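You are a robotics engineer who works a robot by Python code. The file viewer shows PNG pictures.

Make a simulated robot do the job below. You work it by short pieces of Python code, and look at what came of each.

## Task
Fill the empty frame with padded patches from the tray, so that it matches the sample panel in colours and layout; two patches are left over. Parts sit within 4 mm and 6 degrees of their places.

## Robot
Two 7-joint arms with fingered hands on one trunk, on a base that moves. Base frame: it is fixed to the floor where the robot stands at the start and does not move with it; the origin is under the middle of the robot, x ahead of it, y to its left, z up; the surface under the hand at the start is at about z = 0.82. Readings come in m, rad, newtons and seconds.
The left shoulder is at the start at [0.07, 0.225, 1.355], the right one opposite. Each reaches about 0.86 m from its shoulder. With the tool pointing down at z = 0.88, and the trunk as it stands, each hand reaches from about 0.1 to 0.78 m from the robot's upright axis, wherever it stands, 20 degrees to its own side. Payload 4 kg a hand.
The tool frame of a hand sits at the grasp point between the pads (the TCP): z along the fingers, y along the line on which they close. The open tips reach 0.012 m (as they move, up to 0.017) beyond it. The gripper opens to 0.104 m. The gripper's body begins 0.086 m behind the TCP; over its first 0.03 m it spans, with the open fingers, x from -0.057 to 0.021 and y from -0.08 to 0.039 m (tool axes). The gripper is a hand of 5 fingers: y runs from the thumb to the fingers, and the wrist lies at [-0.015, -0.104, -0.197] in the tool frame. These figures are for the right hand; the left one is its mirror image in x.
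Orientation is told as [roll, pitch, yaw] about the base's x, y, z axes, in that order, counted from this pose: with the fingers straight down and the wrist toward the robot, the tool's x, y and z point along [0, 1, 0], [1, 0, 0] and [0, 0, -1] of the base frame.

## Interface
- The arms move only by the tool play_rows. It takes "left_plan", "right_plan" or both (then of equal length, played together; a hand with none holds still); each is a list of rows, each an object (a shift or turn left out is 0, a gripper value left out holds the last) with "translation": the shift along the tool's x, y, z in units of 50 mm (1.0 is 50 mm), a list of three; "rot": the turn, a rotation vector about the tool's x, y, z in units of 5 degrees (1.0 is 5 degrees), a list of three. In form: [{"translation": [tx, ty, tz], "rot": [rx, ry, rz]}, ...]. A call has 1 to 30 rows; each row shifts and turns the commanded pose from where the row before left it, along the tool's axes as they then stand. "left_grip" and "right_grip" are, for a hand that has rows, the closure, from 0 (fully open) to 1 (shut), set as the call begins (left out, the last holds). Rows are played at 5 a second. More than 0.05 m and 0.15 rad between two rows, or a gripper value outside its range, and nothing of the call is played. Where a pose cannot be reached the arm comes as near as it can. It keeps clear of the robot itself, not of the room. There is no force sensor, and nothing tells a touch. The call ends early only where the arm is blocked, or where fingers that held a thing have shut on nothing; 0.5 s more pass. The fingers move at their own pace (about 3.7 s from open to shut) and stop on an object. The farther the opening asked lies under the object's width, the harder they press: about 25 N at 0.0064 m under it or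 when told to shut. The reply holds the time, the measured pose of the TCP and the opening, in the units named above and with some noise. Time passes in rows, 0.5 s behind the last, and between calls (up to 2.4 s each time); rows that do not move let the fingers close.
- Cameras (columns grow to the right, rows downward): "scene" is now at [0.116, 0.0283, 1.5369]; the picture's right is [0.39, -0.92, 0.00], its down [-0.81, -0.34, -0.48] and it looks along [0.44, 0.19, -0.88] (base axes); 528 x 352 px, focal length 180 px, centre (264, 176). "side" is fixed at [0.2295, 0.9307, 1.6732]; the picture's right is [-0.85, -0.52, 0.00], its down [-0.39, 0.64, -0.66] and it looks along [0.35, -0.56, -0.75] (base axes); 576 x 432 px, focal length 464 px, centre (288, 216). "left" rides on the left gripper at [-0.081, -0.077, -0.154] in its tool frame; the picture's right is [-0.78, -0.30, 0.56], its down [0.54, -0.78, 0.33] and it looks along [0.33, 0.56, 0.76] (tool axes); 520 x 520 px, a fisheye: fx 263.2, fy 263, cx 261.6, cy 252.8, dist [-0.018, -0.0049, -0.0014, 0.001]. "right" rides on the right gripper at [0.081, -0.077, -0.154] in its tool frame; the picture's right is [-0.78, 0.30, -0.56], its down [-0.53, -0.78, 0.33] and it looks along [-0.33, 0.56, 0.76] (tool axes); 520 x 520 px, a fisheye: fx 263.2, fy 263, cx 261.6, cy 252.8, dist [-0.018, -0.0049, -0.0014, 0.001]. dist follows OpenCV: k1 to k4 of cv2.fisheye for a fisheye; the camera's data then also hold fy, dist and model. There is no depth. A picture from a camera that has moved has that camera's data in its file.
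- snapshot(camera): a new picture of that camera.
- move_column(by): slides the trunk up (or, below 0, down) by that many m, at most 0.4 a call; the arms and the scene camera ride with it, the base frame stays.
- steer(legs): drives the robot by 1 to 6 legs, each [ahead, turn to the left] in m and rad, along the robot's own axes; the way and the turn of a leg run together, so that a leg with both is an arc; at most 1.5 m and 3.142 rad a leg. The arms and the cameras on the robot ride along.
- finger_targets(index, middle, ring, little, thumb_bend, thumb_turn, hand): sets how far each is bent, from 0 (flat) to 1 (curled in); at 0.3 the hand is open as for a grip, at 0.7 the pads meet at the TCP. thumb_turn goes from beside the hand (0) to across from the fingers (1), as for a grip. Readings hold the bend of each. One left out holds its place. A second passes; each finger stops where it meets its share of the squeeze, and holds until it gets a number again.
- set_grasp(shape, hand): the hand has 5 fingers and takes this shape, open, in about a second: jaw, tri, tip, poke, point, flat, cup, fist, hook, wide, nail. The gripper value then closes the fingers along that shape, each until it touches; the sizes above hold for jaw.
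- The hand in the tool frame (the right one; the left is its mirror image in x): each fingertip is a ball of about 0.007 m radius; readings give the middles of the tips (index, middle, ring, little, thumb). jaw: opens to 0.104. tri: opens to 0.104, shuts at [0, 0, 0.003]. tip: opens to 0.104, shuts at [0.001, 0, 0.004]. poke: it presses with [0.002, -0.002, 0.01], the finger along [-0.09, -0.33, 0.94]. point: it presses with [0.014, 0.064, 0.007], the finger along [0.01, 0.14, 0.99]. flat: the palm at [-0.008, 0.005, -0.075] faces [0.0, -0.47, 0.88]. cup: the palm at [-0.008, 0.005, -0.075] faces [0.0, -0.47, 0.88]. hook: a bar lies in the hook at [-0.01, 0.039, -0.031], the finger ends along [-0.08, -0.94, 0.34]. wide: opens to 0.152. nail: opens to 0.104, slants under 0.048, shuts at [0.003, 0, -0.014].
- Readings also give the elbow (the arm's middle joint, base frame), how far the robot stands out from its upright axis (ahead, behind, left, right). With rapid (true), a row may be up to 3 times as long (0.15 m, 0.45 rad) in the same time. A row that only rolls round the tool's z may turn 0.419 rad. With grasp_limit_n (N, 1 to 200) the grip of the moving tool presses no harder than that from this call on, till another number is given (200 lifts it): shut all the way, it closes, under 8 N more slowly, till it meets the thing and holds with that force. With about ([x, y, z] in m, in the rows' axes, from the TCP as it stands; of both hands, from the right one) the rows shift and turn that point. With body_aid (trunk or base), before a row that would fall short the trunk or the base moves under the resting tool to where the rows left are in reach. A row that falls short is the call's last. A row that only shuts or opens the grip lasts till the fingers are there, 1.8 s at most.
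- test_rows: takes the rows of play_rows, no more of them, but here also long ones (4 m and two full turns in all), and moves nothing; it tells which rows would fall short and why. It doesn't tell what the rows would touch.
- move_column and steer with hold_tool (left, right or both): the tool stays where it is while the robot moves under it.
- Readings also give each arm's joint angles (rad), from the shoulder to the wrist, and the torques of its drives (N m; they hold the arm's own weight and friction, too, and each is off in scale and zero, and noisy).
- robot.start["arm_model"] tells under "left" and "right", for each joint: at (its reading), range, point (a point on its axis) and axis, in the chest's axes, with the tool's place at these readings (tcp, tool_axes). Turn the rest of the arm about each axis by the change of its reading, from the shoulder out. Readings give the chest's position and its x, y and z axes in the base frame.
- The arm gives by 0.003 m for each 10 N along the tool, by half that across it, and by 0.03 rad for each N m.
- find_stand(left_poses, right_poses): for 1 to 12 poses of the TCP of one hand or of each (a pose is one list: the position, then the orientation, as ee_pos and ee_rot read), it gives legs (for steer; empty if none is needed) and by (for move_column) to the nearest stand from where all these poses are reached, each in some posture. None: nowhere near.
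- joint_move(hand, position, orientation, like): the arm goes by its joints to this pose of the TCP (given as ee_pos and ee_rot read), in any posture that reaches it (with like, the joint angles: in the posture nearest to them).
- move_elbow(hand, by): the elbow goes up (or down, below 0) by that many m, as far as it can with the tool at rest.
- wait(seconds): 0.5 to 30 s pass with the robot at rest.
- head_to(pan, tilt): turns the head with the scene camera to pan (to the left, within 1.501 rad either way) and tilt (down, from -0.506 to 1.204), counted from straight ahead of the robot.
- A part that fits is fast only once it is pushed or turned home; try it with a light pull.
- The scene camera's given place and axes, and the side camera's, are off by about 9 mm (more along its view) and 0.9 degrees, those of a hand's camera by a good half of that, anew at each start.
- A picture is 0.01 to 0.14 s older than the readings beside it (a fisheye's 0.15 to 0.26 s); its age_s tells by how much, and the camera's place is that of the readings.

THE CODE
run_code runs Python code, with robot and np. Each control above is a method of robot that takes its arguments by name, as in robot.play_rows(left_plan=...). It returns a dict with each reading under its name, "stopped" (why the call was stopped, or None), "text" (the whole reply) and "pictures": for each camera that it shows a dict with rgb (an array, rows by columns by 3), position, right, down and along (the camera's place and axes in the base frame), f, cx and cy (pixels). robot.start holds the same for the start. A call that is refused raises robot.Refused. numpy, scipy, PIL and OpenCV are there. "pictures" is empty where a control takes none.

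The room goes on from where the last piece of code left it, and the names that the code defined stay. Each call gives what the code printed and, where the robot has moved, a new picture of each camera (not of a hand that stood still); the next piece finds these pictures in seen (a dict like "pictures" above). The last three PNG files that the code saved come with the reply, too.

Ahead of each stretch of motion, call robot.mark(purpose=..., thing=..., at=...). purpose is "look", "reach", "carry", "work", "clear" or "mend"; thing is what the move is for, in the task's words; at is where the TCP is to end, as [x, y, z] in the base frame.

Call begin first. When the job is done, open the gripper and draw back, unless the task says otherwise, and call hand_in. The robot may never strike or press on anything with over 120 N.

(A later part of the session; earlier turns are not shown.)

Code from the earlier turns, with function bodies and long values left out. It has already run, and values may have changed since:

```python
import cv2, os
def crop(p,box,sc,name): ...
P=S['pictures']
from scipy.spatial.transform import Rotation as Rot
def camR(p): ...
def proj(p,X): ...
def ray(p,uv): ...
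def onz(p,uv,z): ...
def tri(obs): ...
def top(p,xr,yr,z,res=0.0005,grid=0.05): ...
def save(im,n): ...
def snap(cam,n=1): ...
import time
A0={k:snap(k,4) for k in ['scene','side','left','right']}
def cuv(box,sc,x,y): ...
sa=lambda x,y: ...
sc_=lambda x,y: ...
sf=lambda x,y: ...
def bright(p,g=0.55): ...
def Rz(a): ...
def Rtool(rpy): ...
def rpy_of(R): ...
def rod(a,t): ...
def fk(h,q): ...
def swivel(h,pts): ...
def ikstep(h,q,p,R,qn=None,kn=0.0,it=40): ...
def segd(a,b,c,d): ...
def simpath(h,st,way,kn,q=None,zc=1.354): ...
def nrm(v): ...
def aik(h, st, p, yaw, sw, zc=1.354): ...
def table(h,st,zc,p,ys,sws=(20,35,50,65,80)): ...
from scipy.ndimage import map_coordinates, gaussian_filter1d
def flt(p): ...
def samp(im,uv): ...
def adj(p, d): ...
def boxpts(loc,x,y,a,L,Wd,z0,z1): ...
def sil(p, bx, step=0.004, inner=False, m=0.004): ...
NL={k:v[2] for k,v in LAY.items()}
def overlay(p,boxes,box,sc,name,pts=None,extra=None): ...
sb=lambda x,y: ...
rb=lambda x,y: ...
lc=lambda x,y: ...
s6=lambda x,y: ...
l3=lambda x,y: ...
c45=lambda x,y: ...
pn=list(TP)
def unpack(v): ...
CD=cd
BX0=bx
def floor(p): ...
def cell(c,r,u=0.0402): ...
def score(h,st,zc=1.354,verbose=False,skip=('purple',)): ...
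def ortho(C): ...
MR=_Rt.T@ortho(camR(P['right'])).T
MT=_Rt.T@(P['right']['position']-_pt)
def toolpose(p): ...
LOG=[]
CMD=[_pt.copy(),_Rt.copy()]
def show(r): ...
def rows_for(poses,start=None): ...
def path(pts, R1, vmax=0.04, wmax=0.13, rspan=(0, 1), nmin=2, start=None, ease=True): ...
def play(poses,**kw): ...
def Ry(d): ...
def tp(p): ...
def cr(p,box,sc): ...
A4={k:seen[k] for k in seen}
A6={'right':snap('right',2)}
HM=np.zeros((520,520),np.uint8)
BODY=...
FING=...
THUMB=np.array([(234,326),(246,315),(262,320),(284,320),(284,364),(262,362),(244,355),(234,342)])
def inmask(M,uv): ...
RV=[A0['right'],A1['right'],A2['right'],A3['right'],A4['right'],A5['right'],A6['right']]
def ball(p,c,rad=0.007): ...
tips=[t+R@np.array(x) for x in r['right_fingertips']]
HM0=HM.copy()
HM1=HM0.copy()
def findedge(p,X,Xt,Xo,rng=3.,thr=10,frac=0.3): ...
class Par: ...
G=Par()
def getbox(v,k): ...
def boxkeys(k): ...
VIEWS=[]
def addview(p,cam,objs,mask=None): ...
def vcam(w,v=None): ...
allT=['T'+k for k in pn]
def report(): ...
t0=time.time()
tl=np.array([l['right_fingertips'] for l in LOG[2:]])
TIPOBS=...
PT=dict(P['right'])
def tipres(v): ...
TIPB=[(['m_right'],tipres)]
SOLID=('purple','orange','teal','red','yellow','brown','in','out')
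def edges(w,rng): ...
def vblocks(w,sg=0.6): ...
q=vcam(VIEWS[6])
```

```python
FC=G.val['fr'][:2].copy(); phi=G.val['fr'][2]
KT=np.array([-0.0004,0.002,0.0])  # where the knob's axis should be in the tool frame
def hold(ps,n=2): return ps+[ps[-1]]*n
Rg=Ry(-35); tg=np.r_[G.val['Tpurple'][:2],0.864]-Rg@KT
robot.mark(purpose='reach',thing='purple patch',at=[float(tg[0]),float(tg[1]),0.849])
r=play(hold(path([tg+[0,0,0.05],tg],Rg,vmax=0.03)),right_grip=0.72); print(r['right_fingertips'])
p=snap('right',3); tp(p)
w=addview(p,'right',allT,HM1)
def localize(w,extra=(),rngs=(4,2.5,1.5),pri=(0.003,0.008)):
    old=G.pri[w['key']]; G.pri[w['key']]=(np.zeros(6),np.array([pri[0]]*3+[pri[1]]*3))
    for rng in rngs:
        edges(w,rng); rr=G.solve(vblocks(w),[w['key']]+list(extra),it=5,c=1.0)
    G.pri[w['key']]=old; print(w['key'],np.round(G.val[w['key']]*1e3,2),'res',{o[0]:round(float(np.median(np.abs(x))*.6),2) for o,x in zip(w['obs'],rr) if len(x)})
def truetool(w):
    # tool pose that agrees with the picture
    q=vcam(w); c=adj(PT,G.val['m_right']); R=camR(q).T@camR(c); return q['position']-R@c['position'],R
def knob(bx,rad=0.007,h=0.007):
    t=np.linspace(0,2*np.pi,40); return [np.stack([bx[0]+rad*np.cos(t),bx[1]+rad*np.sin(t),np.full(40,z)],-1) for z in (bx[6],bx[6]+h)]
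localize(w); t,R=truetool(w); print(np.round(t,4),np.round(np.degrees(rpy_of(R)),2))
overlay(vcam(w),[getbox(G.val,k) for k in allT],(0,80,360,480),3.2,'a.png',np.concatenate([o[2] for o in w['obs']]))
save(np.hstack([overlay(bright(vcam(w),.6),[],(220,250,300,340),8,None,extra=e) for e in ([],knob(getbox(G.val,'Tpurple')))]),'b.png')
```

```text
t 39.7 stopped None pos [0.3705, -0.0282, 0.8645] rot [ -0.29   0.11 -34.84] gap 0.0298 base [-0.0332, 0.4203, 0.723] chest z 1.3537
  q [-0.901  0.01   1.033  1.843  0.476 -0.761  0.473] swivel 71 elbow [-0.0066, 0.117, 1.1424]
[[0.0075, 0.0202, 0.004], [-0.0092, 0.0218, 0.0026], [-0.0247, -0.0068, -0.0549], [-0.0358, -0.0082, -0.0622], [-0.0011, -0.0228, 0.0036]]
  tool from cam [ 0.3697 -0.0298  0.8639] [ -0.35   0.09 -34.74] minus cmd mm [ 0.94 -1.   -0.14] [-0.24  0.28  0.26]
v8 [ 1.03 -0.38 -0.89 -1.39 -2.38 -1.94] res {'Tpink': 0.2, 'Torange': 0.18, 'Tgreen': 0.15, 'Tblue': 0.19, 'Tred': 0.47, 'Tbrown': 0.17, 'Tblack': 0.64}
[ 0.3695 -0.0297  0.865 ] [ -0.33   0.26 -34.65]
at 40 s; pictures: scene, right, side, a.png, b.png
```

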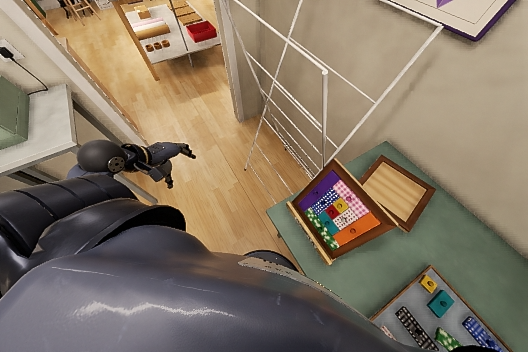

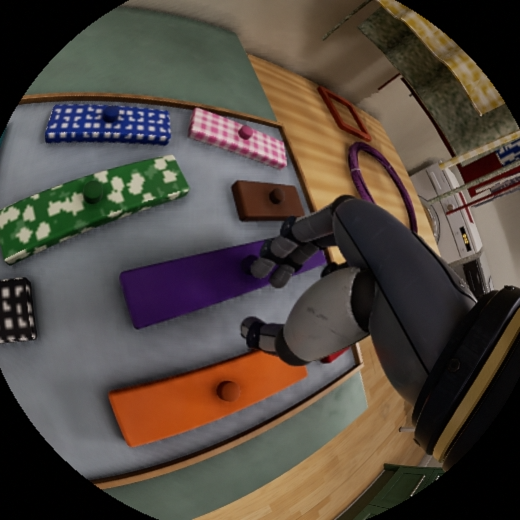

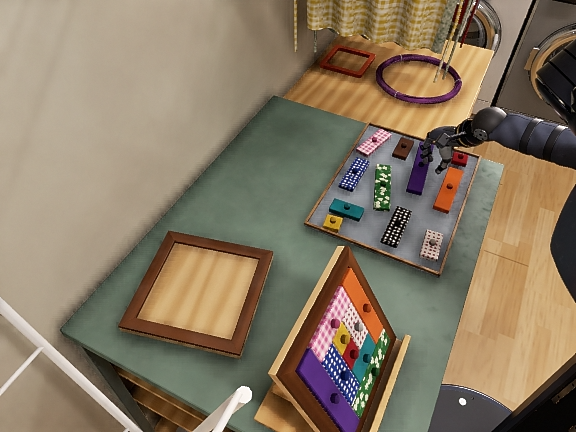

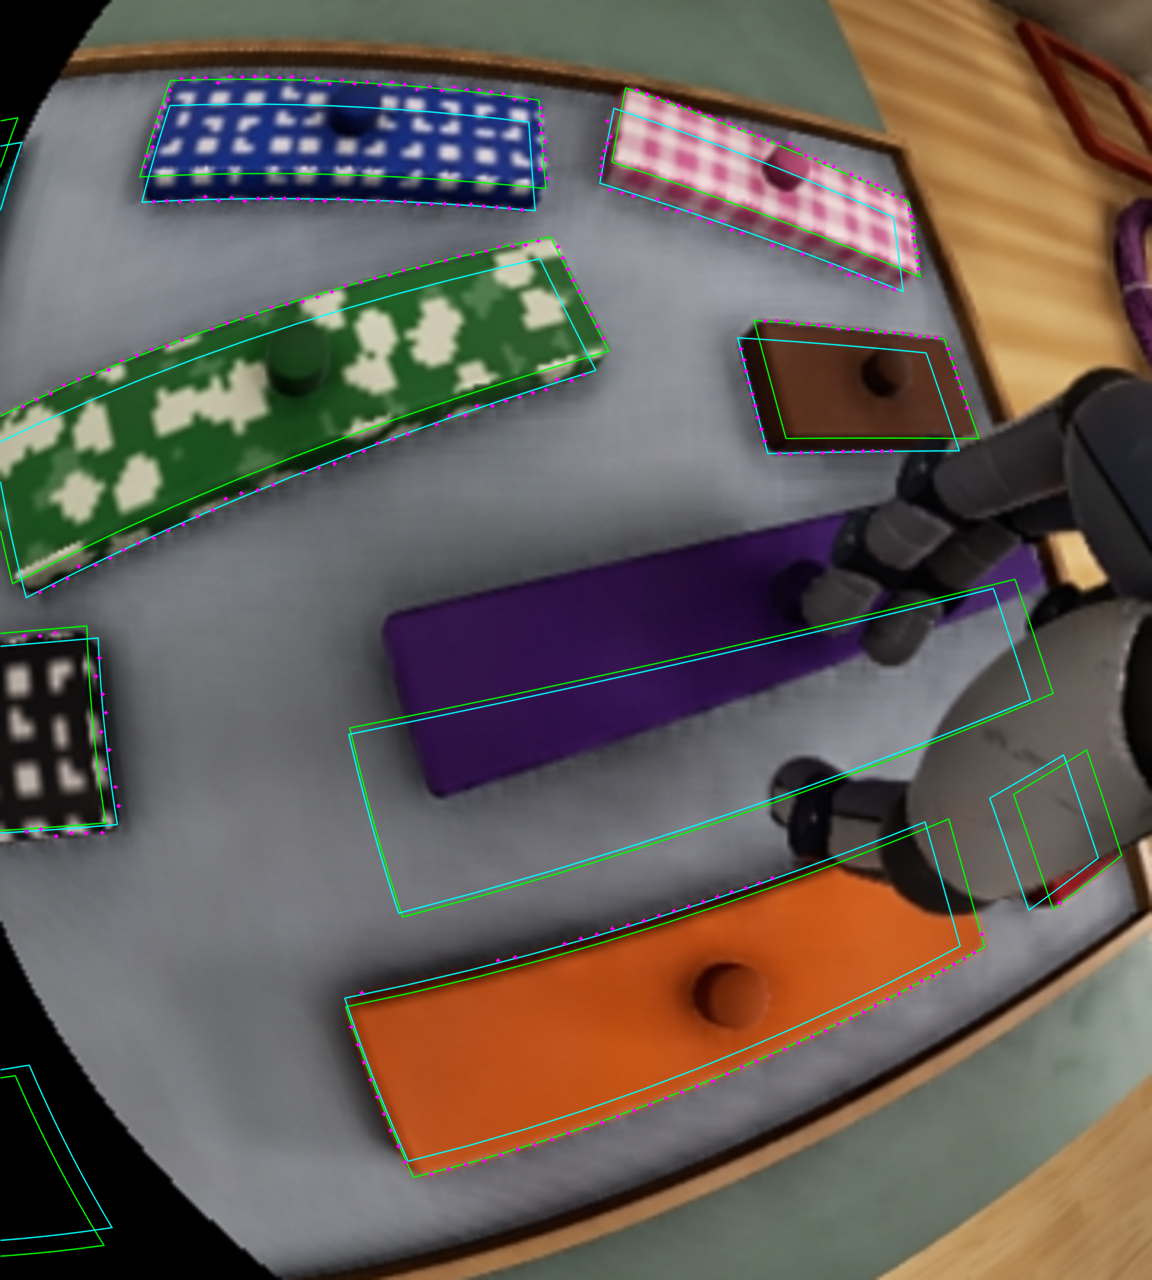

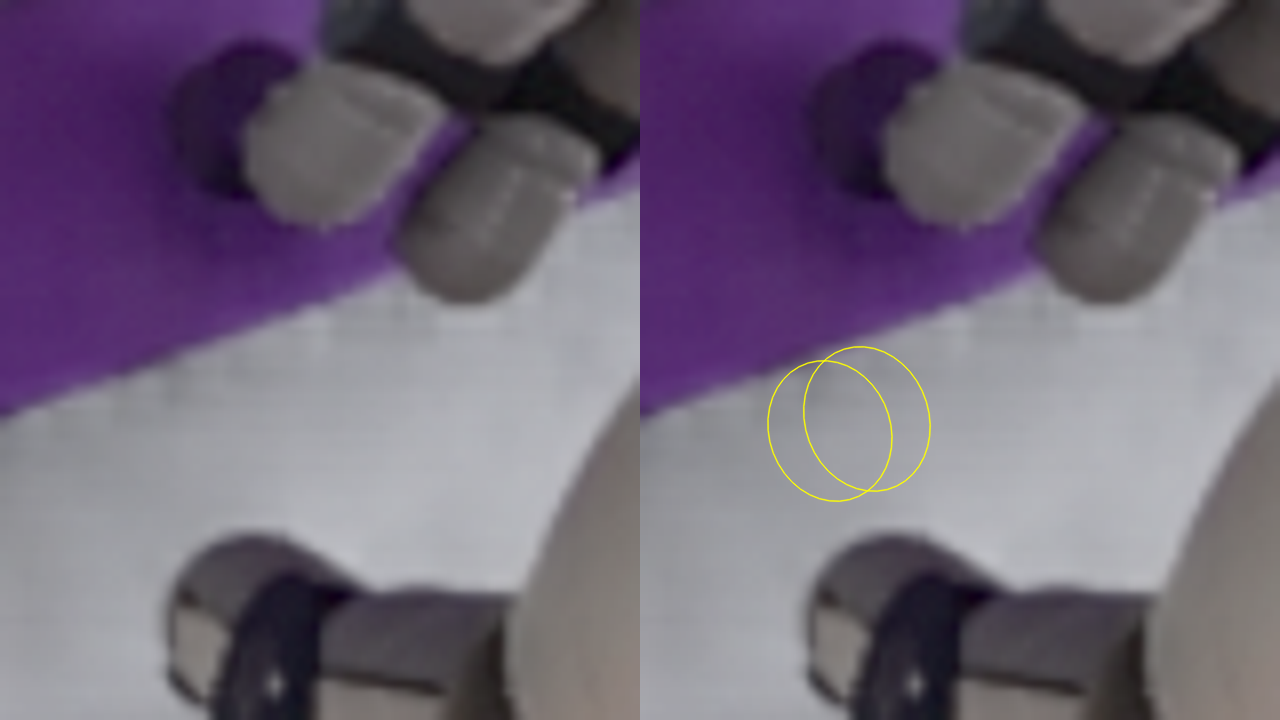

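```python
TRAYV='TUVWXYZ'
def getbox(v,k):
    if k=='fin': f=v['frd']; return (*v['fr'],f[0],f[0],f[2]-f[3],f[2])
    if k=='fout': f=v['frd']; return (*v['fr'],f[1],f[1],f[2]-f[4],f[2])
    u,g,h=v['dim']; z0=v['ztray'][0] if k[0] in TRAYV else v['frd'][2]-v['frd'][3]
    return (*v[k],NL[k[1:]]*u-g,u-g,z0,z0+h)
def boxkeys(k): return ['fr','frd'] if k[0]=='f' else [k,'dim','ztray' if k[0] in TRAYV else 'frd']
kx=onz(vcam(w),cuv((220,250),8,226,128),0.8379); print(kx)
G.add('Upurple',[kx[0],kx[1],G.val['Tpurple'][2]])
CUR={k:'T'+k for k in pn}; CUR['purple']='Upurple'
w['objs']=list(CUR.values()); localize(w,['Upurple'],rngs=(5,3,2,1.5)); print(G.val['Upurple'],np.degrees(G.val['Upurple'][2]))
ws=addview(snap('side',2),'side',[CUR[k] for k in pn if k not in('purple','red')]+['fin','fout'])
def refit(rngs=(1.5,),it=4):
    for rng in rngs:
        for x in VIEWS: edges(x,rng)
        G.solve(sum([vblocks(x) for x in VIEWS],[])+TIPB,list(G.val),it=it,c=1.0)
    report()
G.val['Tblack'][:]=[0.3742,0.1865,np.radians(94.8)]
refit((2,1.5)); t,R=truetool(w); print(np.round(t,4),np.round(np.degrees(rpy_of(R)),2),G.val['Upurple'])
q=bright(vcam(w),.7); ims=[]
for k in ['orange','green','pink','purple']:
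    bx=getbox(G.val,CUR[k]); c=proj(q,np.r_[bx[:2],bx[6]+.003]).round().astype(int); box=(c[0]-16,c[1]-16,c[0]+16,c[1]+16)
    ims.append(np.vstack([overlay(q,[],box,10,None,extra=e) for e in ([],knob(bx))]))
save(np.hstack(ims),'b.png')
overlay(vcam(ws),[getbox(G.val,k) for k in list(CUR.values())+['fin']],(110,110,500,370),3.3,'a.png')
```

```text
[ 0.4005876  -0.04124129  0.8379    ]
v8 [ 1.05  0.06 -0.86  0.17 -2.75 -1.27] res {'Upurple': 0.17, 'Tpink': 0.22, 'Torange': 0.18, 'Tgreen': 0.17, 'Tblue': 0.19, 'Tred': 0.49, 'Tbrown': 0.14, 'Tblack': 0.45}
[ 0.39947131 -0.03951509  1.76592826] 101.18023622267894
m_right [-0.0004  0.002   0.0073 -0.0079 -0.0007  0.0036] [0.0003 0.0003 0.0007 0.001  0.0009 0.0011]
m_side [ 0.0014 -0.0008 -0.0013  0.0002  0.0085 -0.0043] [0.0014 0.0014 0.0014 0.0012 0.0012 0.0011]
dim [0.04   0.001  0.0104] [0.0001 0.0001 0.0002]
ztray [0.8265] [0.0009]
fr [0.6585 0.5678 0.3151] [0.0008 0.0006 0.0013]
frd [0.2011 0.2517 0.8409 0.0068 0.018 ] [0.0004 0.0005 0.0009 0.0003 0.01  ]
b_right [0.0826] [0.0446]
b_side [0.0214] [0.0311]
[ 0.3697 -0.0297  0.8641] [ -0.36   0.1  -34.72] [ 0.39989877 -0.04005752  1.76564786]
at 40 s; pictures: b.png, a.png
```

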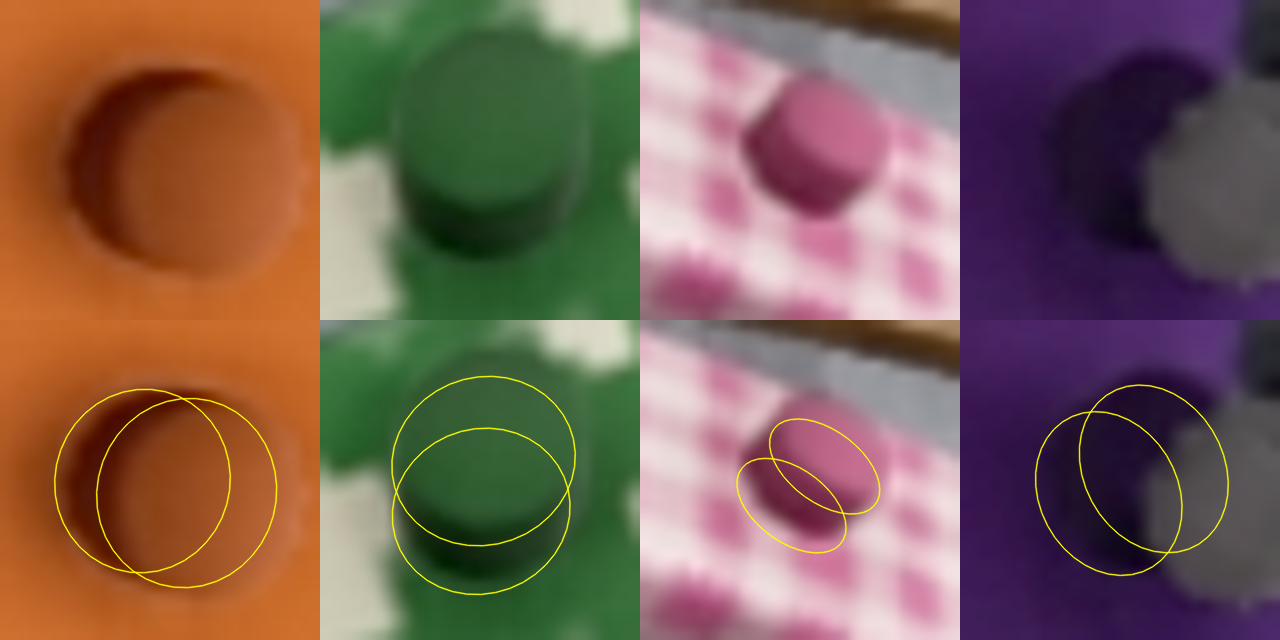

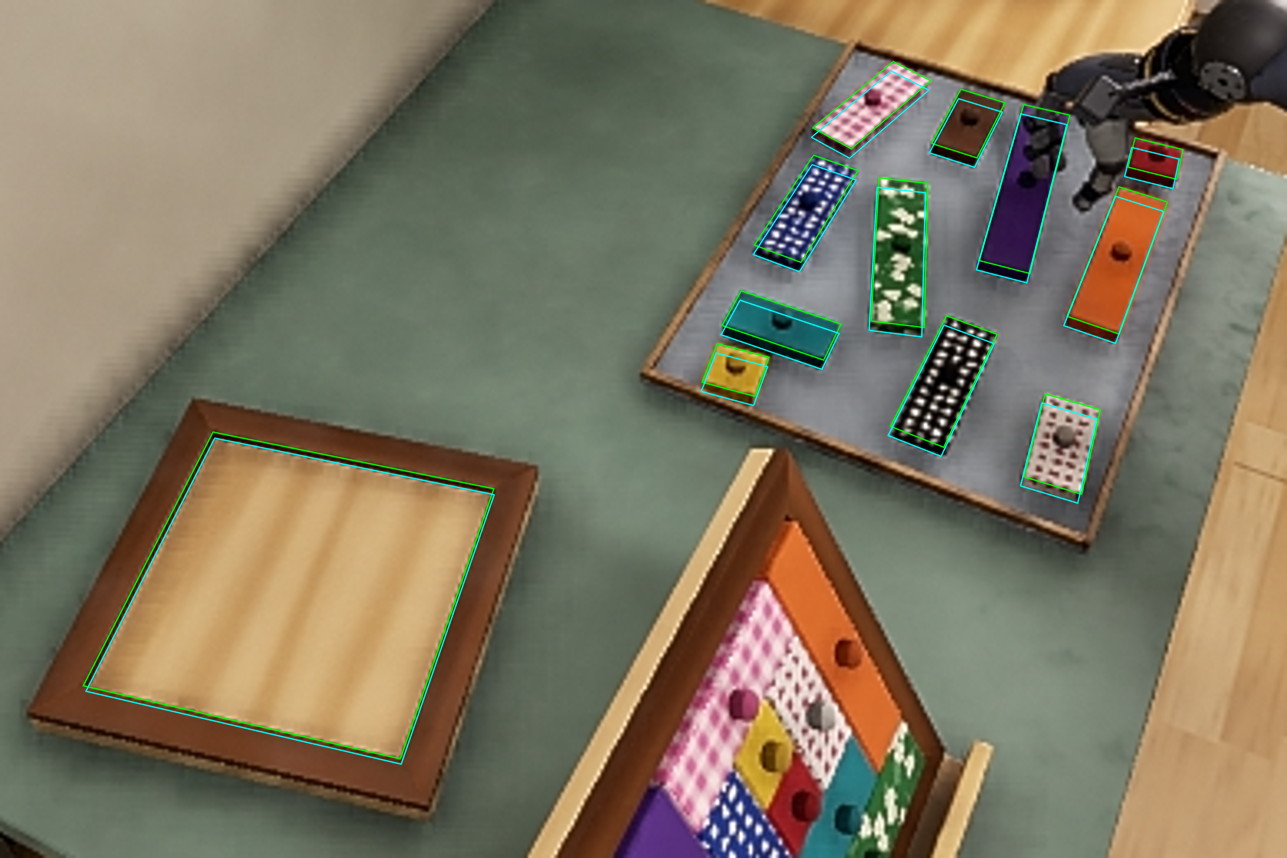

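```python
q=bright(w['p'],.6)
save(np.vstack([np.hstack([cr(q,(100,380,170,450),8),cr(q,(110,262,180,332),8)]),np.hstack([cr(q,(226,165,296,235),8),cr(q,(130,140,200,210),8)])]),'a.png')
# knob heights from the clicked centres of top and foot
for k,tc,bc in [('orange',(208,178),(158,165)),('green',(490-320,117),(486-320,176)),('pink',(833-640,122),(797-640,170))]:
    bx=getbox(G.val,CUR[k]); qq=vcam(w); c=proj(qq,np.r_[bx[:2],bx[6]+.003]).round().astype(int); zs=np.arange(0.83,0.86,0.0001); uv=proj(qq,np.c_[np.tile(bx[:2],(len(zs),1)),zs])
    for nm,x in (('top',tc),('foot',bc)):
        d=np.linalg.norm(uv-cuv((c[0]-16,c[1]-16),10,*x),axis=1); print(k,nm,round(zs[d.argmin()],4),round(d.min(),2))
```

```text
orange top 0.8469 0.05
orange foot 0.8392 0.0
green top 0.8468 0.59
green foot 0.8388 0.48
pink top 0.8469 0.9
pink foot 0.8388 0.52
at 40 s; pictures: a.png
```

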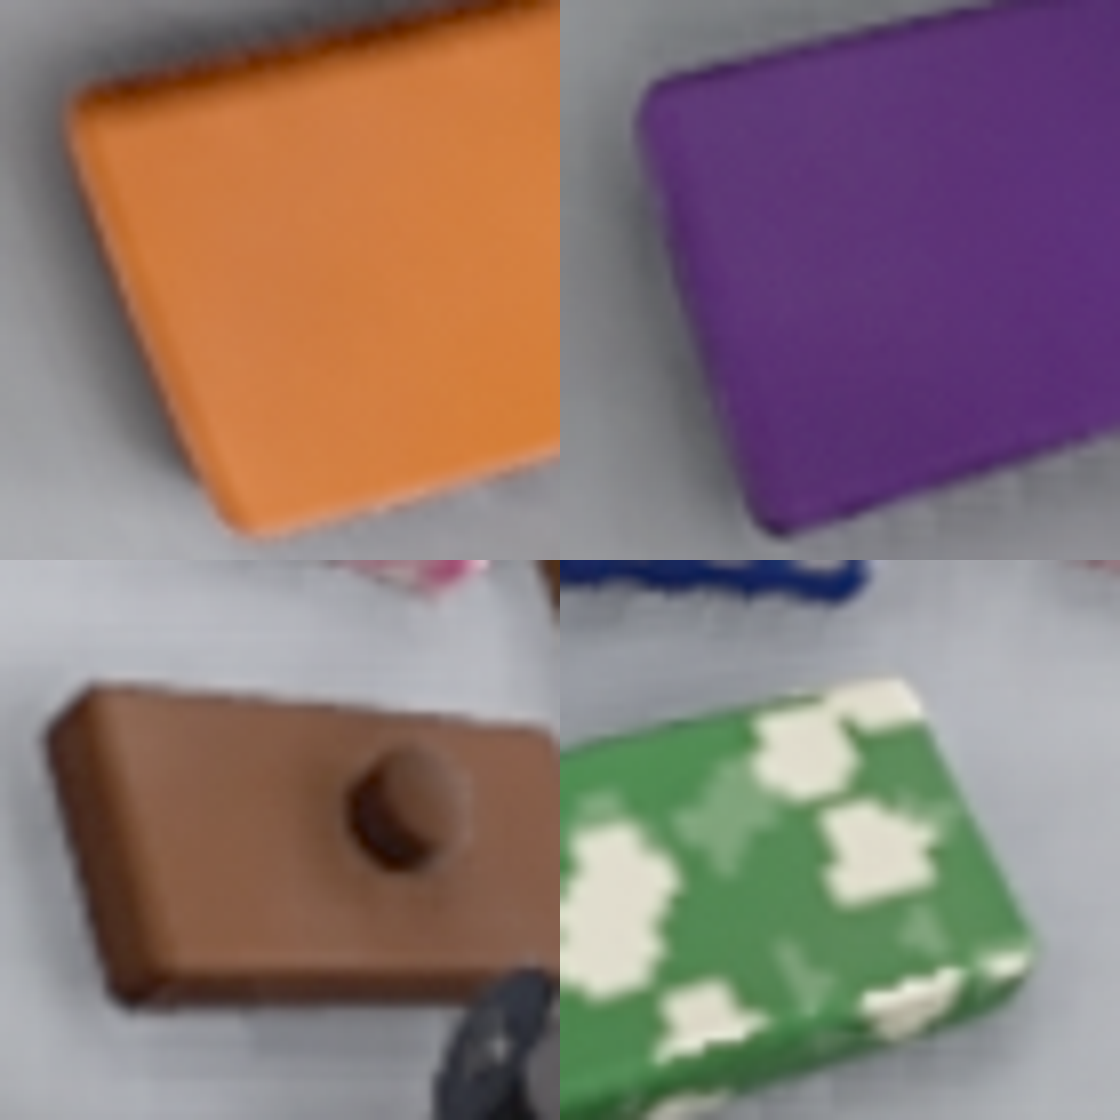

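```python
G.val['dim']=np.array([0.04,0.001,0.013,0.0025]); G.val['ztray'][:]=0.8255
def getbox(v,k):
    if k=='fin': f=v['frd']; return (*v['fr'],f[0],f[0],f[2]-f[3],f[2])
    if k=='fout': f=v['frd']; return (*v['fr'],f[1],f[1],f[2]-f[4],f[2])
    u,g,h,_=v['dim']; z0=v['ztray'][0] if k[0] in TRAYV else v['frd'][2]-v['frd'][3]
    return (*v[k][:3],NL[k[1:]]*u-g,u-g,z0,z0+h)
def solid(v,k):
    # centre, axes, half sizes, rounding; a key 'h...' is a held patch with a free pose
    if k[0]=='h':
        u,g,h,rho=v['dim']; x=v[k]; return x[:3],Rot.from_euler('xyz',x[3:]).as_matrix(),np.array([NL[k[1:]]*u-g,u-g,h])/2,rho
    x,y,a,L,Wd,z0,z1=getbox(v,k); return np.array([x,y,(z0+z1)/2]),Rz(a),np.array([L,Wd,z1-z0])/2,(0 if k[0]=='f' else v['dim'][3])
def sil2(cp,so,inner=False,step=0.003,m=0.004):
    c,R,hs,rho=so; d=(cp-c)@R; out=[]
    for ax,sg in [(0,1),(0,-1),(1,1),(1,-1)]:
        vis=sg*d[ax]>hs[ax]-rho; ln=2*hs[1-ax]
        if inner: vis=not vis
        for t in np.linspace(-1+2*m/ln,1-2*m/ln,max(3,int(ln/step))):
            l=[0,0,-1 if vis else 1]; l[ax]=sg; l[1-ax]=t; tg=[0,0,0]; tg[1-ax]=1; o=[0,0,0]; o[ax]=-sg if inner else sg; out.append((l,tg,o))
    return np.array(out,float)
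def silpts(cp,so,L):
    c,R,hs,rho=so; X=c+(L[:,0]*(hs-rho))@R.T
    if rho:
        m=nrm(np.cross(X-cp,L[:,1]@R.T)); m*=np.sign((m*(L[:,2]@R.T)).sum(1))[:,None]; X=X+rho*m
    return X
def hits(cp,X,so,grow=0.0,beyond=False):
    c,R,hs,rho=so; o=(cp-c)@R; d=(X-cp)@R; d=np.where(np.abs(d)<1e-9,1e-9,d); h=hs+grow; a=(-h-o)/d; b=(h-o)/d
    t0=np.minimum(a,b).max(-1); t1=np.maximum(a,b).min(-1); return (t0<t1)&(beyond|(t0<0.998))
def edges(w,rng):
    p=vcam(w); w['obs']=[]; cp=p['position']; sos={k:solid(G.val,k) for k in w['objs']}
    for k in w['objs']:
        so=sos[k]; L=sil2(cp,so,inner=(k=='fin'),step=0.004 if k[0]!='h' else 0.002); X=silpts(cp,so,L)
        e,n,g=findedge(p,X,X+1e-4*L[:,1]@so[1].T,X+1e-4*L[:,2]@so[1].T,rng=rng,thr=17,frac=0.7 if k[1:] in SOLID else 0.4); ok=np.isfinite(e[:,0])
        if k=='fout': ok&=L[:,0,2]>0
        if w['mask'] is not None: ok&=inmask(w['mask'],e)
        for k2 in w['objs']:
            if k2!=k and k2[0]!='f': ok&=~hits(cp,X,sos[k2],0.001,beyond=(k[0]!='h'))
        w['obs'].append((k,L[ok],e[ok],n[ok]))
def boxkeys(k): return ['fr','frd'] if k[0]=='f' else [k,'dim']+([] if k[0]=='h' else ['ztray' if k[0] in TRAYV else 'frd'])
def vblocks(w,sg=0.6):
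    out=[]
    for k,L,e,n in w['obs']:
        def fn(v,k=k,L=L,e=e,n=n,s_=(sg if k[1:] in SOLID else 2*sg)):
            if not len(L): return np.zeros(0)
            q=vcam(w,v); return (((proj(q,silpts(q['position'],solid(v,k),L))-e)*n).sum(1)+v['b_'+w['cam']])/s_
        out.append((['m_'+w['cam'],w['key'],'b_'+w['cam']]+boxkeys(k),fn))
    return out
refit((2,1.5,1.5),it=5); t,R=truetool(w); print(np.round(t,4),np.round(np.degrees(rpy_of(R)),2),G.val['Upurple'],'top',getbox(G.val,'Upurple')[6])
q=bright(vcam(w),.7); ims=[]
for k in ['orange','green','pink','purple']:
    bx=getbox(G.val,CUR[k]); c=proj(q,np.r_[bx[:2],bx[6]+.003]).round().astype(int); box=(c[0]-16,c[1]-16,c[0]+16,c[1]+16)
    ims.append(overlay(q,[],box,10,None,extra=knob(bx,h=0.008)))
save(np.hstack(ims),'b.png')
```

```text
m_right [-0.0004  0.0021  0.0074 -0.0076 -0.0006  0.0039] [0.0003 0.0003 0.0007 0.001  0.0009 0.0011]
m_side [ 0.0013 -0.0007 -0.0014  0.0003  0.0086 -0.0043] [0.0014 0.0014 0.0014 0.0012 0.0012 0.0011]
dim [0.04   0.0006 0.0137 0.0029] [0.0001 0.0002 0.0008 0.0006]
ztray [0.8247] [0.0009]
fr [0.6586 0.5678 0.3153] [0.0008 0.0006 0.0013]
frd [0.2011 0.2519 0.8408 0.0068 0.018 ] [0.0004 0.0005 0.0009 0.0003 0.01  ]
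b_right [0.0603] [0.047]
b_side [-0.0042] [0.0333]
[ 0.3698 -0.0297  0.8641] [ -0.34   0.08 -34.73] [-9.25401069 43.41728405 69.97665288] top 0.8384727064309937
at 40 s; pictures: b.png
```

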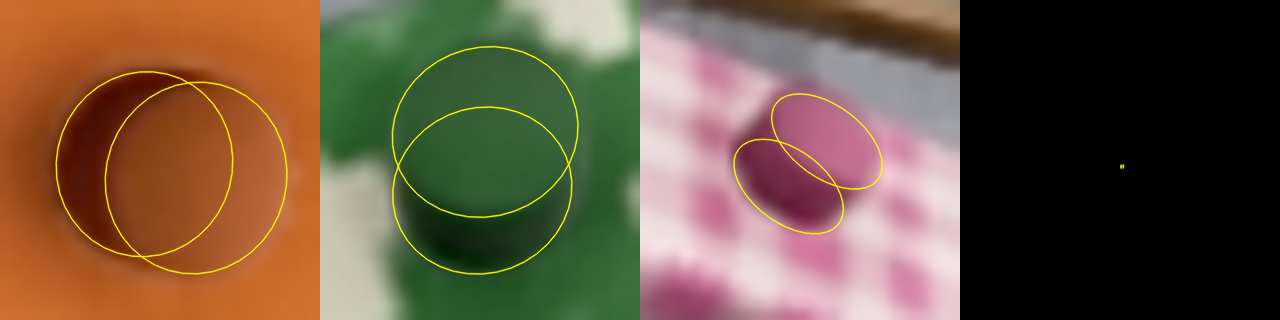

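```python
G.add('Upurple',[0.39989877,-0.04005752,1.76564786],[0.003,0.003,0.03])
for k in allT: G.pri[k]=(G.val[k].copy(),np.array([0.01,0.01,0.1]))
G.pri['dim']=(np.array([0.04,0.001,0.014,0.003]),np.array([0.001,0.001,0.0002,0.0002]))
edges(w,2); print([(o[0],len(o[1])) for o in w['obs']])
o=[o for o in w['obs'] if o[0]=='Upurple'][0]; print(np.unique(o[1][:,2],axis=0,return_counts=True))
overlay(vcam(w),[getbox(G.val,'Upurple')],(100,220,340,340),5,'a.png',np.concatenate([o[2] for o in w['obs']]),extra=knob(getbox(G.val,'Upurple'),h=0.008))
print(w['p']['flt'][300,118:134].round())
```

```text
[('Upurple', 66), ('Tpink', 70), ('Torange', 68), ('Tgreen', 84), ('Tblue', 76), ('Tyellow', 0), ('Tred', 0), ('Twhite', 0), ('Tteal', 0), ('Tbrown', 47), ('Tblack', 18)]
(array([[ 0., -1.,  0.],
       [ 0.,  1.,  0.]]), array([31, 35]))
[[65. 66. 68.]
 [62. 62. 65.]
 [58. 58. 61.]
 [54. 55. 58.]
 [53. 53. 57.]
 [52. 50. 56.]
 [52. 48. 58.]
 [39. 29. 48.]
 [38. 22. 52.]
 [39. 18. 57.]
 [41. 17. 63.]
 [43. 17. 67.]
 [46. 18. 70.]
 [47. 18. 71.]
 [48. 19. 72.]
 [49. 19. 72.]]
at 40 s; pictures: a.png
```

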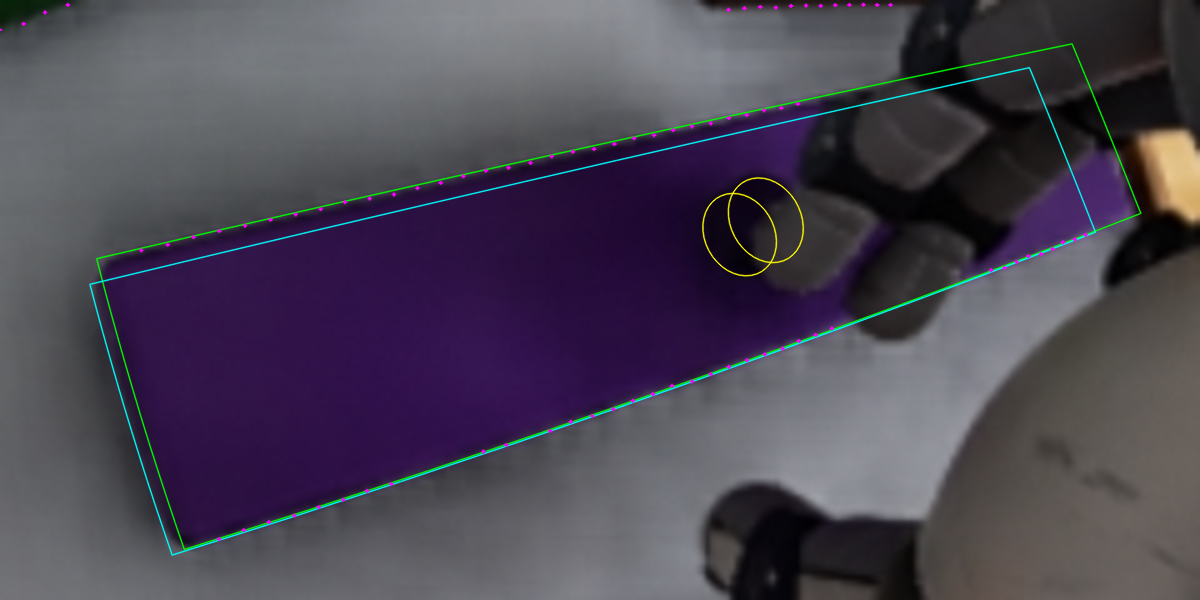

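```python
def edges(w,rng):
    p=vcam(w); w['obs']=[]; cp=p['position']; sos={k:solid(G.val,k) for k in w['objs']}
    for k in w['objs']:
        so=sos[k]; L=sil2(cp,so,inner=(k=='fin'),step=0.004 if k[0]!='h' else 0.002); X=silpts(cp,so,L); so_=k[1:] in SOLID
        e,n,g=findedge(p,X,X+1e-4*L[:,1]@so[1].T,X+1e-4*L[:,2]@so[1].T,rng=rng,thr=9 if so_ else 17,frac=0.7 if so_ else 0.4); ok=np.isfinite(e[:,0])
        if k=='fout': ok&=L[:,0,2]>0
        if w['mask'] is not None: ok&=inmask(w['mask'],e)
        for k2 in w['objs']:
            if k2!=k and k2[0]!='f': ok&=~hits(cp,X,sos[k2],0.001,beyond=(k[0]!='h'))
        w['obs'].append((k,L[ok],e[ok],n[ok]))
refit((2,1.5)); t,R=truetool(w); print(G.val['Upurple'],G.sd['Upurple'],'top',getbox(G.val,'Upurple')[6])
assert np.linalg.norm(G.val['Upurple'][:2]-[0.3999,-0.04])<0.002
ZT=getbox(G.val,'Upurple')[6]
Rg=Ry(-30); tg=np.r_[G.val['Upurple'][:2],ZT+0.0114]-Rg@KT
robot.mark(purpose='reach',thing='purple patch',at=tg.tolist())
r=play(hold(path([tg+[0,0,0.02],tg],Rg,vmax=0.012),1)); print(r['right_fingertips'],r['right_joint torques'],LOG[-2]['right_joint torques'])
def fmask(tips):
    M=HM0.copy(); c=adj(PT,G.val['m_right']); tips=np.array(tips); uv=proj(c,tips); u0=proj(c,np.array([a for a,b in TIPOBS[:3]]))
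    for poly,d in ((FING,uv[:2].mean(0)-u0[:2].mean(0)),(THUMB,uv[4]-u0[2])):
        wt=np.clip((330-poly[:,0])/60.,0,1)[:,None]; cv2.fillPoly(M,[np.round(poly+wt*d).astype(np.int32)],0); cv2.fillPoly(M,[np.round(poly+wt*d*0.5).astype(np.int32)],0)
    return M
def look(r,objs,extra=(),n=3,**kw):
    p=snap('right',n); tp(p); w=addview(p,'right',list(objs),fmask(r['right_fingertips'])); w['tips']=r['right_fingertips']; localize(w,extra,**kw); t,R=truetool(w)
    print('  true tool',np.round(t,4),np.round(np.degrees(rpy_of(R)),2),'minus cmd',np.round((t-CMD[0])*1e3,2)); return w
def knobtool(w,k):
    t,R=truetool(w); bx=getbox(G.val,k); x=R.T@(np.r_[bx[:2],bx[6]]-t); print('  knob foot in tool mm',np.round(x*1e3,2)); return x
w=look(r,CUR.values()); knobtool(w,'Upurple')
overlay(bright(vcam(w),.6),[],(200,230,330,350),8,'a.png',extra=knob(getbox(G.val,'Upurple'),h=0.008))
```

```text
m_right [-0.0004  0.0021  0.0075 -0.0076 -0.0006  0.0038] [0.0003 0.0003 0.0007 0.001  0.0009 0.0011]
m_side [ 0.0013 -0.0007 -0.0014  0.0003  0.0085 -0.0043] [0.0014 0.0014 0.0014 0.0012 0.0012 0.001 ]
dim [0.04   0.0006 0.014  0.003 ] [0.0001 0.0001 0.0002 0.0001]
ztray [0.8245] [0.0008]
fr [0.6586 0.5678 0.3153] [0.0008 0.0006 0.0013]
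frd [0.2011 0.2518 0.8408 0.0069 0.018 ] [0.0004 0.0005 0.0009 0.0003 0.01  ]
b_right [0.0527] [0.0425]
b_side [-0.0079] [0.0299]
[ 0.40015998 -0.04020287  1.76516624] [0.00038903 0.00057725 0.00185688] top 0.8384853298956728
t 41.2 stopped None pos [0.3994, -0.0384, 0.851] rot [ -0.34  -0.06 -30.25] gap 0.0303 base [-0.0332, 0.4203, 0.723] chest z 1.3538
  q [-0.89   0.12   0.998  1.724  0.552 -0.698  0.403] swivel 73 elbow [0.0191, 0.0884, 1.1399]
[[0.0075, 0.0202, 0.004], [-0.0092, 0.0218, 0.0026], [-0.0247, -0.0068, -0.0549], [-0.0358, -0.0082, -0.0622], [-0.0011, -0.0228, 0.0036]] [-7.48, 4.61, 5.45, 5.59, -0.1, 0.4, 0.22] [-7.61, 3.71, 5.38, 5.42, -0.26, 0.54, 0.2]
  tool from cam [ 0.3999 -0.0404  0.8521] [ -0.3   -0.06 -30.07] minus cmd mm [ 1.23 -1.51  2.21] [-0.3   0.1  -0.07]
v10 [-1.45  1.56  0.34  2.53  0.72  0.83] res {'Upurple': 0.15, 'Tpink': 0.17, 'Torange': 0.16, 'Tgreen': 0.16, 'Tblue': 0.15, 'Tred': 0.28, 'Tbrown': 0.18, 'Tblack': 0.24}
  true tool [ 0.3991 -0.0396  0.8507] [ -0.27  -0.21 -30.04] minus cmd [ 0.5  -0.74  0.77]
  knob foot in tool mm [ 0.04  1.15 12.18]
at 41 s; pictures: scene, right, side, a.png
```

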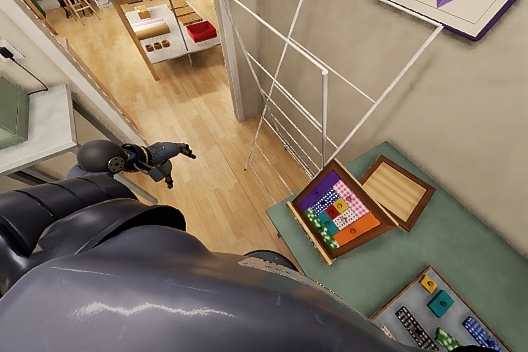

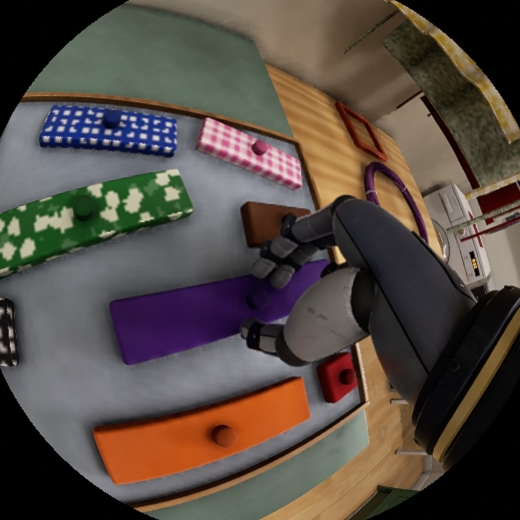

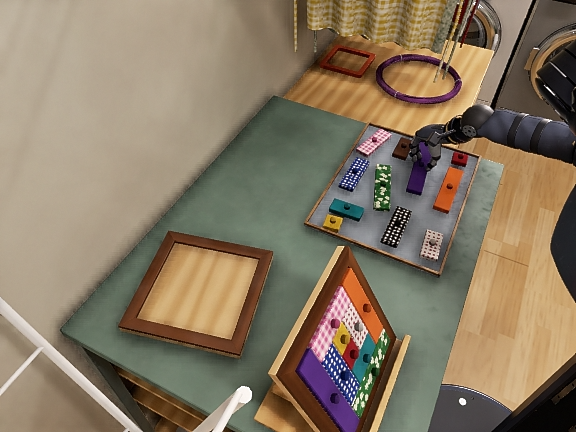

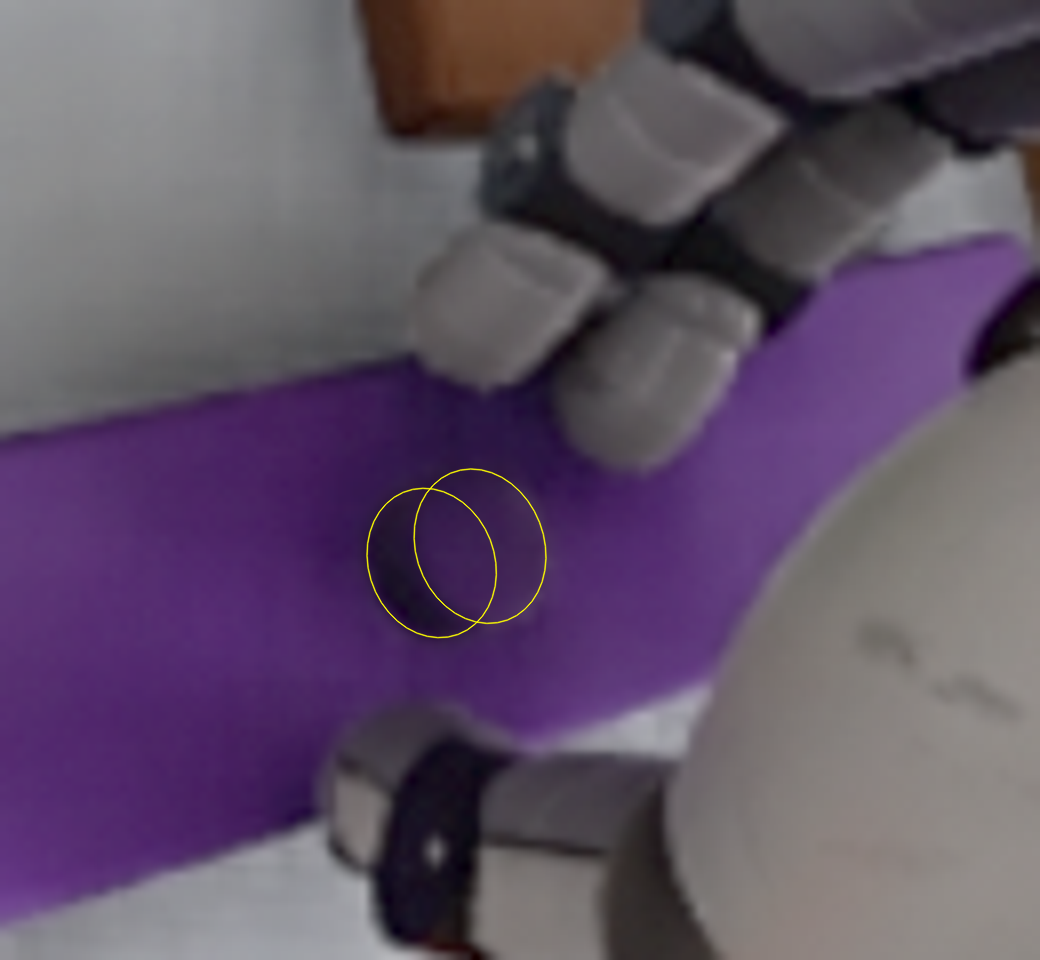

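```python
tg=CMD[0]+[0,0,-0.0014]
r=play(hold([(tg,CMD[1])],4),right_grip=1.0,grasp_limit_n=7); print(r['right_fingertips'],r['right_joint torques'],r['right_bend'])
G.add('Vpurple',G.val['Upurple'],[0.003,0.003,0.05]); CUR['purple']='Vpurple'
w=look(r,CUR.values(),['Vpurple']); knobtool(w,'Vpurple'); print(G.val['Vpurple']-G.val['Upurple'])
overlay(bright(vcam(w),.6),[],(200,230,330,350),8,'a.png',extra=knob(getbox(G.val,'Vpurple'),h=0.008))
```

```text
t 42.7 stopped None pos [0.3997, -0.0388, 0.8508] rot [ -0.29  -0.17 -30.08] gap 0.0235 base [-0.0332, 0.4203, 0.723] chest z 1.3537
  q [-0.888  0.12   0.998  1.721  0.548 -0.695  0.401] swivel 72 elbow [0.0191, 0.0884, 1.1399]
[[0.0095, 0.0218, 0.0034], [-0.0085, 0.0082, 0.0038], [-0.0247, -0.0068, -0.0549], [-0.0358, -0.0082, -0.0622], [-0.0012, -0.0249, 0.0033]] [-7.01, 4.4, 4.32, 4.89, 0.07, -0.07, 0.18] [0.59, 0.7, 0.95, 0.96, 0.58, 1.0]
  tool from cam [ 0.3999 -0.041   0.8511] [ -0.36  -0.2  -30.11] minus cmd mm [ 1.29 -2.15  2.58] [-0.41  0.01 -0.11]
v11 [-1.25  0.95 -0.31  0.99 -0.82 -0.53] res {'Vpurple': 0.15, 'Tpink': 0.17, 'Torange': 0.14, 'Tgreen': 0.1, 'Tblue': 0.19, 'Tred': 0.37, 'Tbrown': 0.2, 'Tblack': 0.18}
  true tool [ 0.3993 -0.0398  0.8502] [ -0.33  -0.21 -30.04] minus cmd [ 0.67 -0.92  1.76]
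  knob foot in tool mm [ 2.58 -1.14 11.74]
[-0.00055733  0.00314895 -0.00223305]
at 43 s; pictures: scene, right, side, a.png
```

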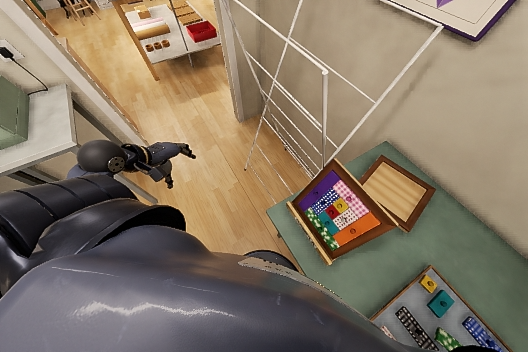

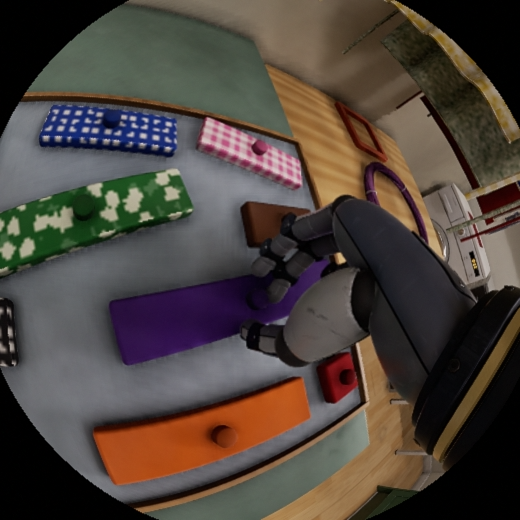

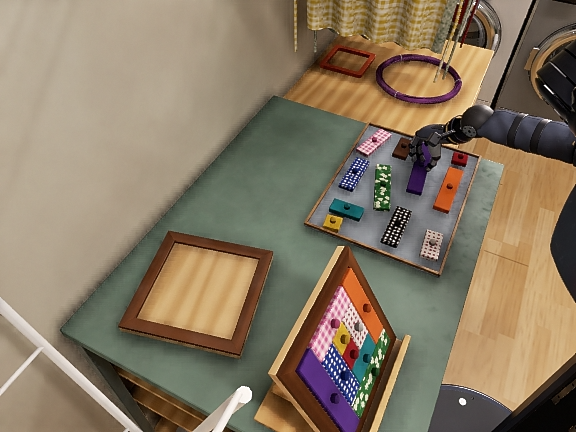

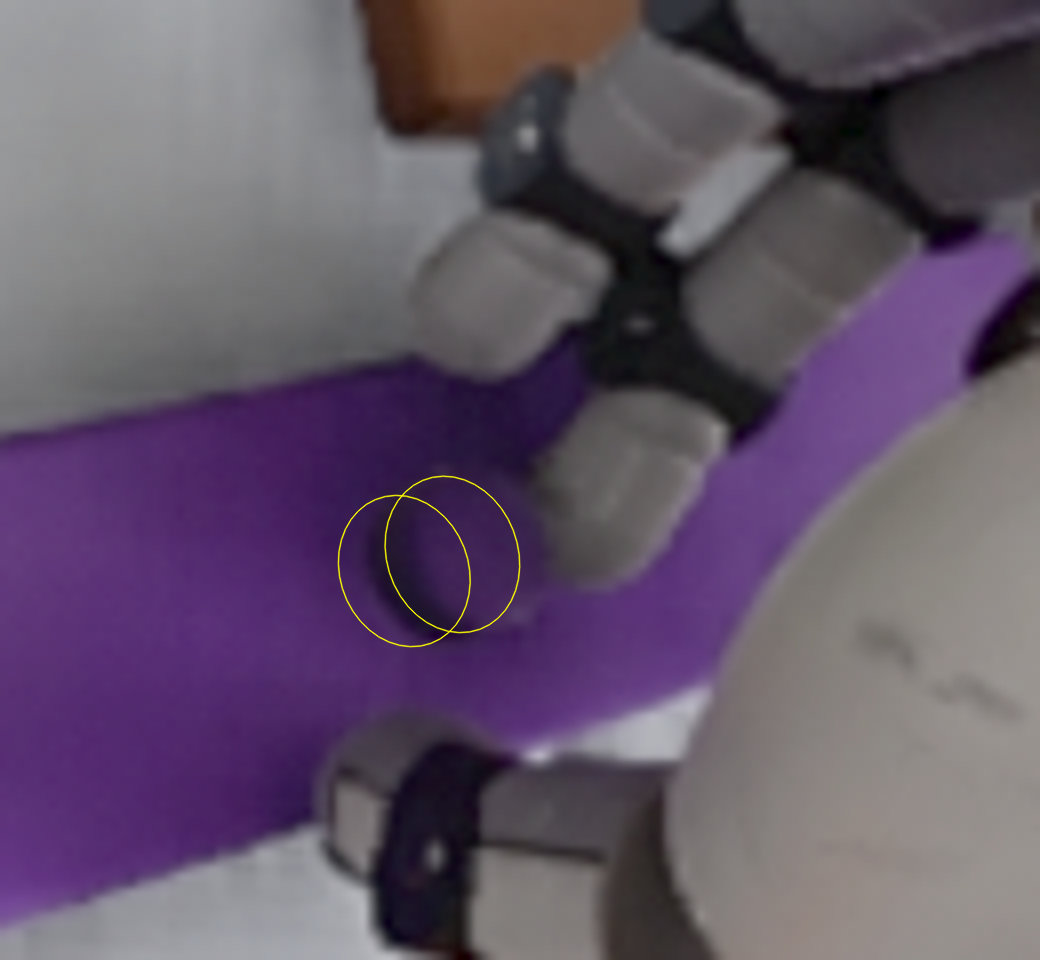

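```python
G.val['Vpurple'][:]=G.val['Upurple']; localize(w); knobtool(w,'Vpurple')
ims=[]
for x in VIEWS[-2:]:
    t,R=truetool(x); q=bright(vcam(x),.5); ims.append(np.vstack([overlay(q,[],(230,245,305,355),6,None),overlay(q,[],(230,245,305,355),6,None,extra=knob(getbox(G.val,'Vpurple'),h=0.008)+[ball(q,t+R@np.array(x['tips'][i])) for i in (0,1,4)])]))
save(np.hstack(ims),'a.png')
save(np.vstack([overlay(bright(vcam(x),.6),[],(95,280,215,375),7,None,np.concatenate([o[2] for o in x['obs']])) for x in VIEWS[-2:]]),'b.png')
```

```text
v11 [-1.22  1.25 -0.34  2.08 -0.81 -0.09] res {'Vpurple': 0.16, 'Tpink': 0.17, 'Torange': 0.14, 'Tgreen': 0.2, 'Tblue': 0.19, 'Tred': 0.37, 'Tbrown': 0.19, 'Tblack': 0.23}
  knob foot in tool mm [ 0.19  0.98 11.73]
at 43 s; pictures: a.png, b.png
```

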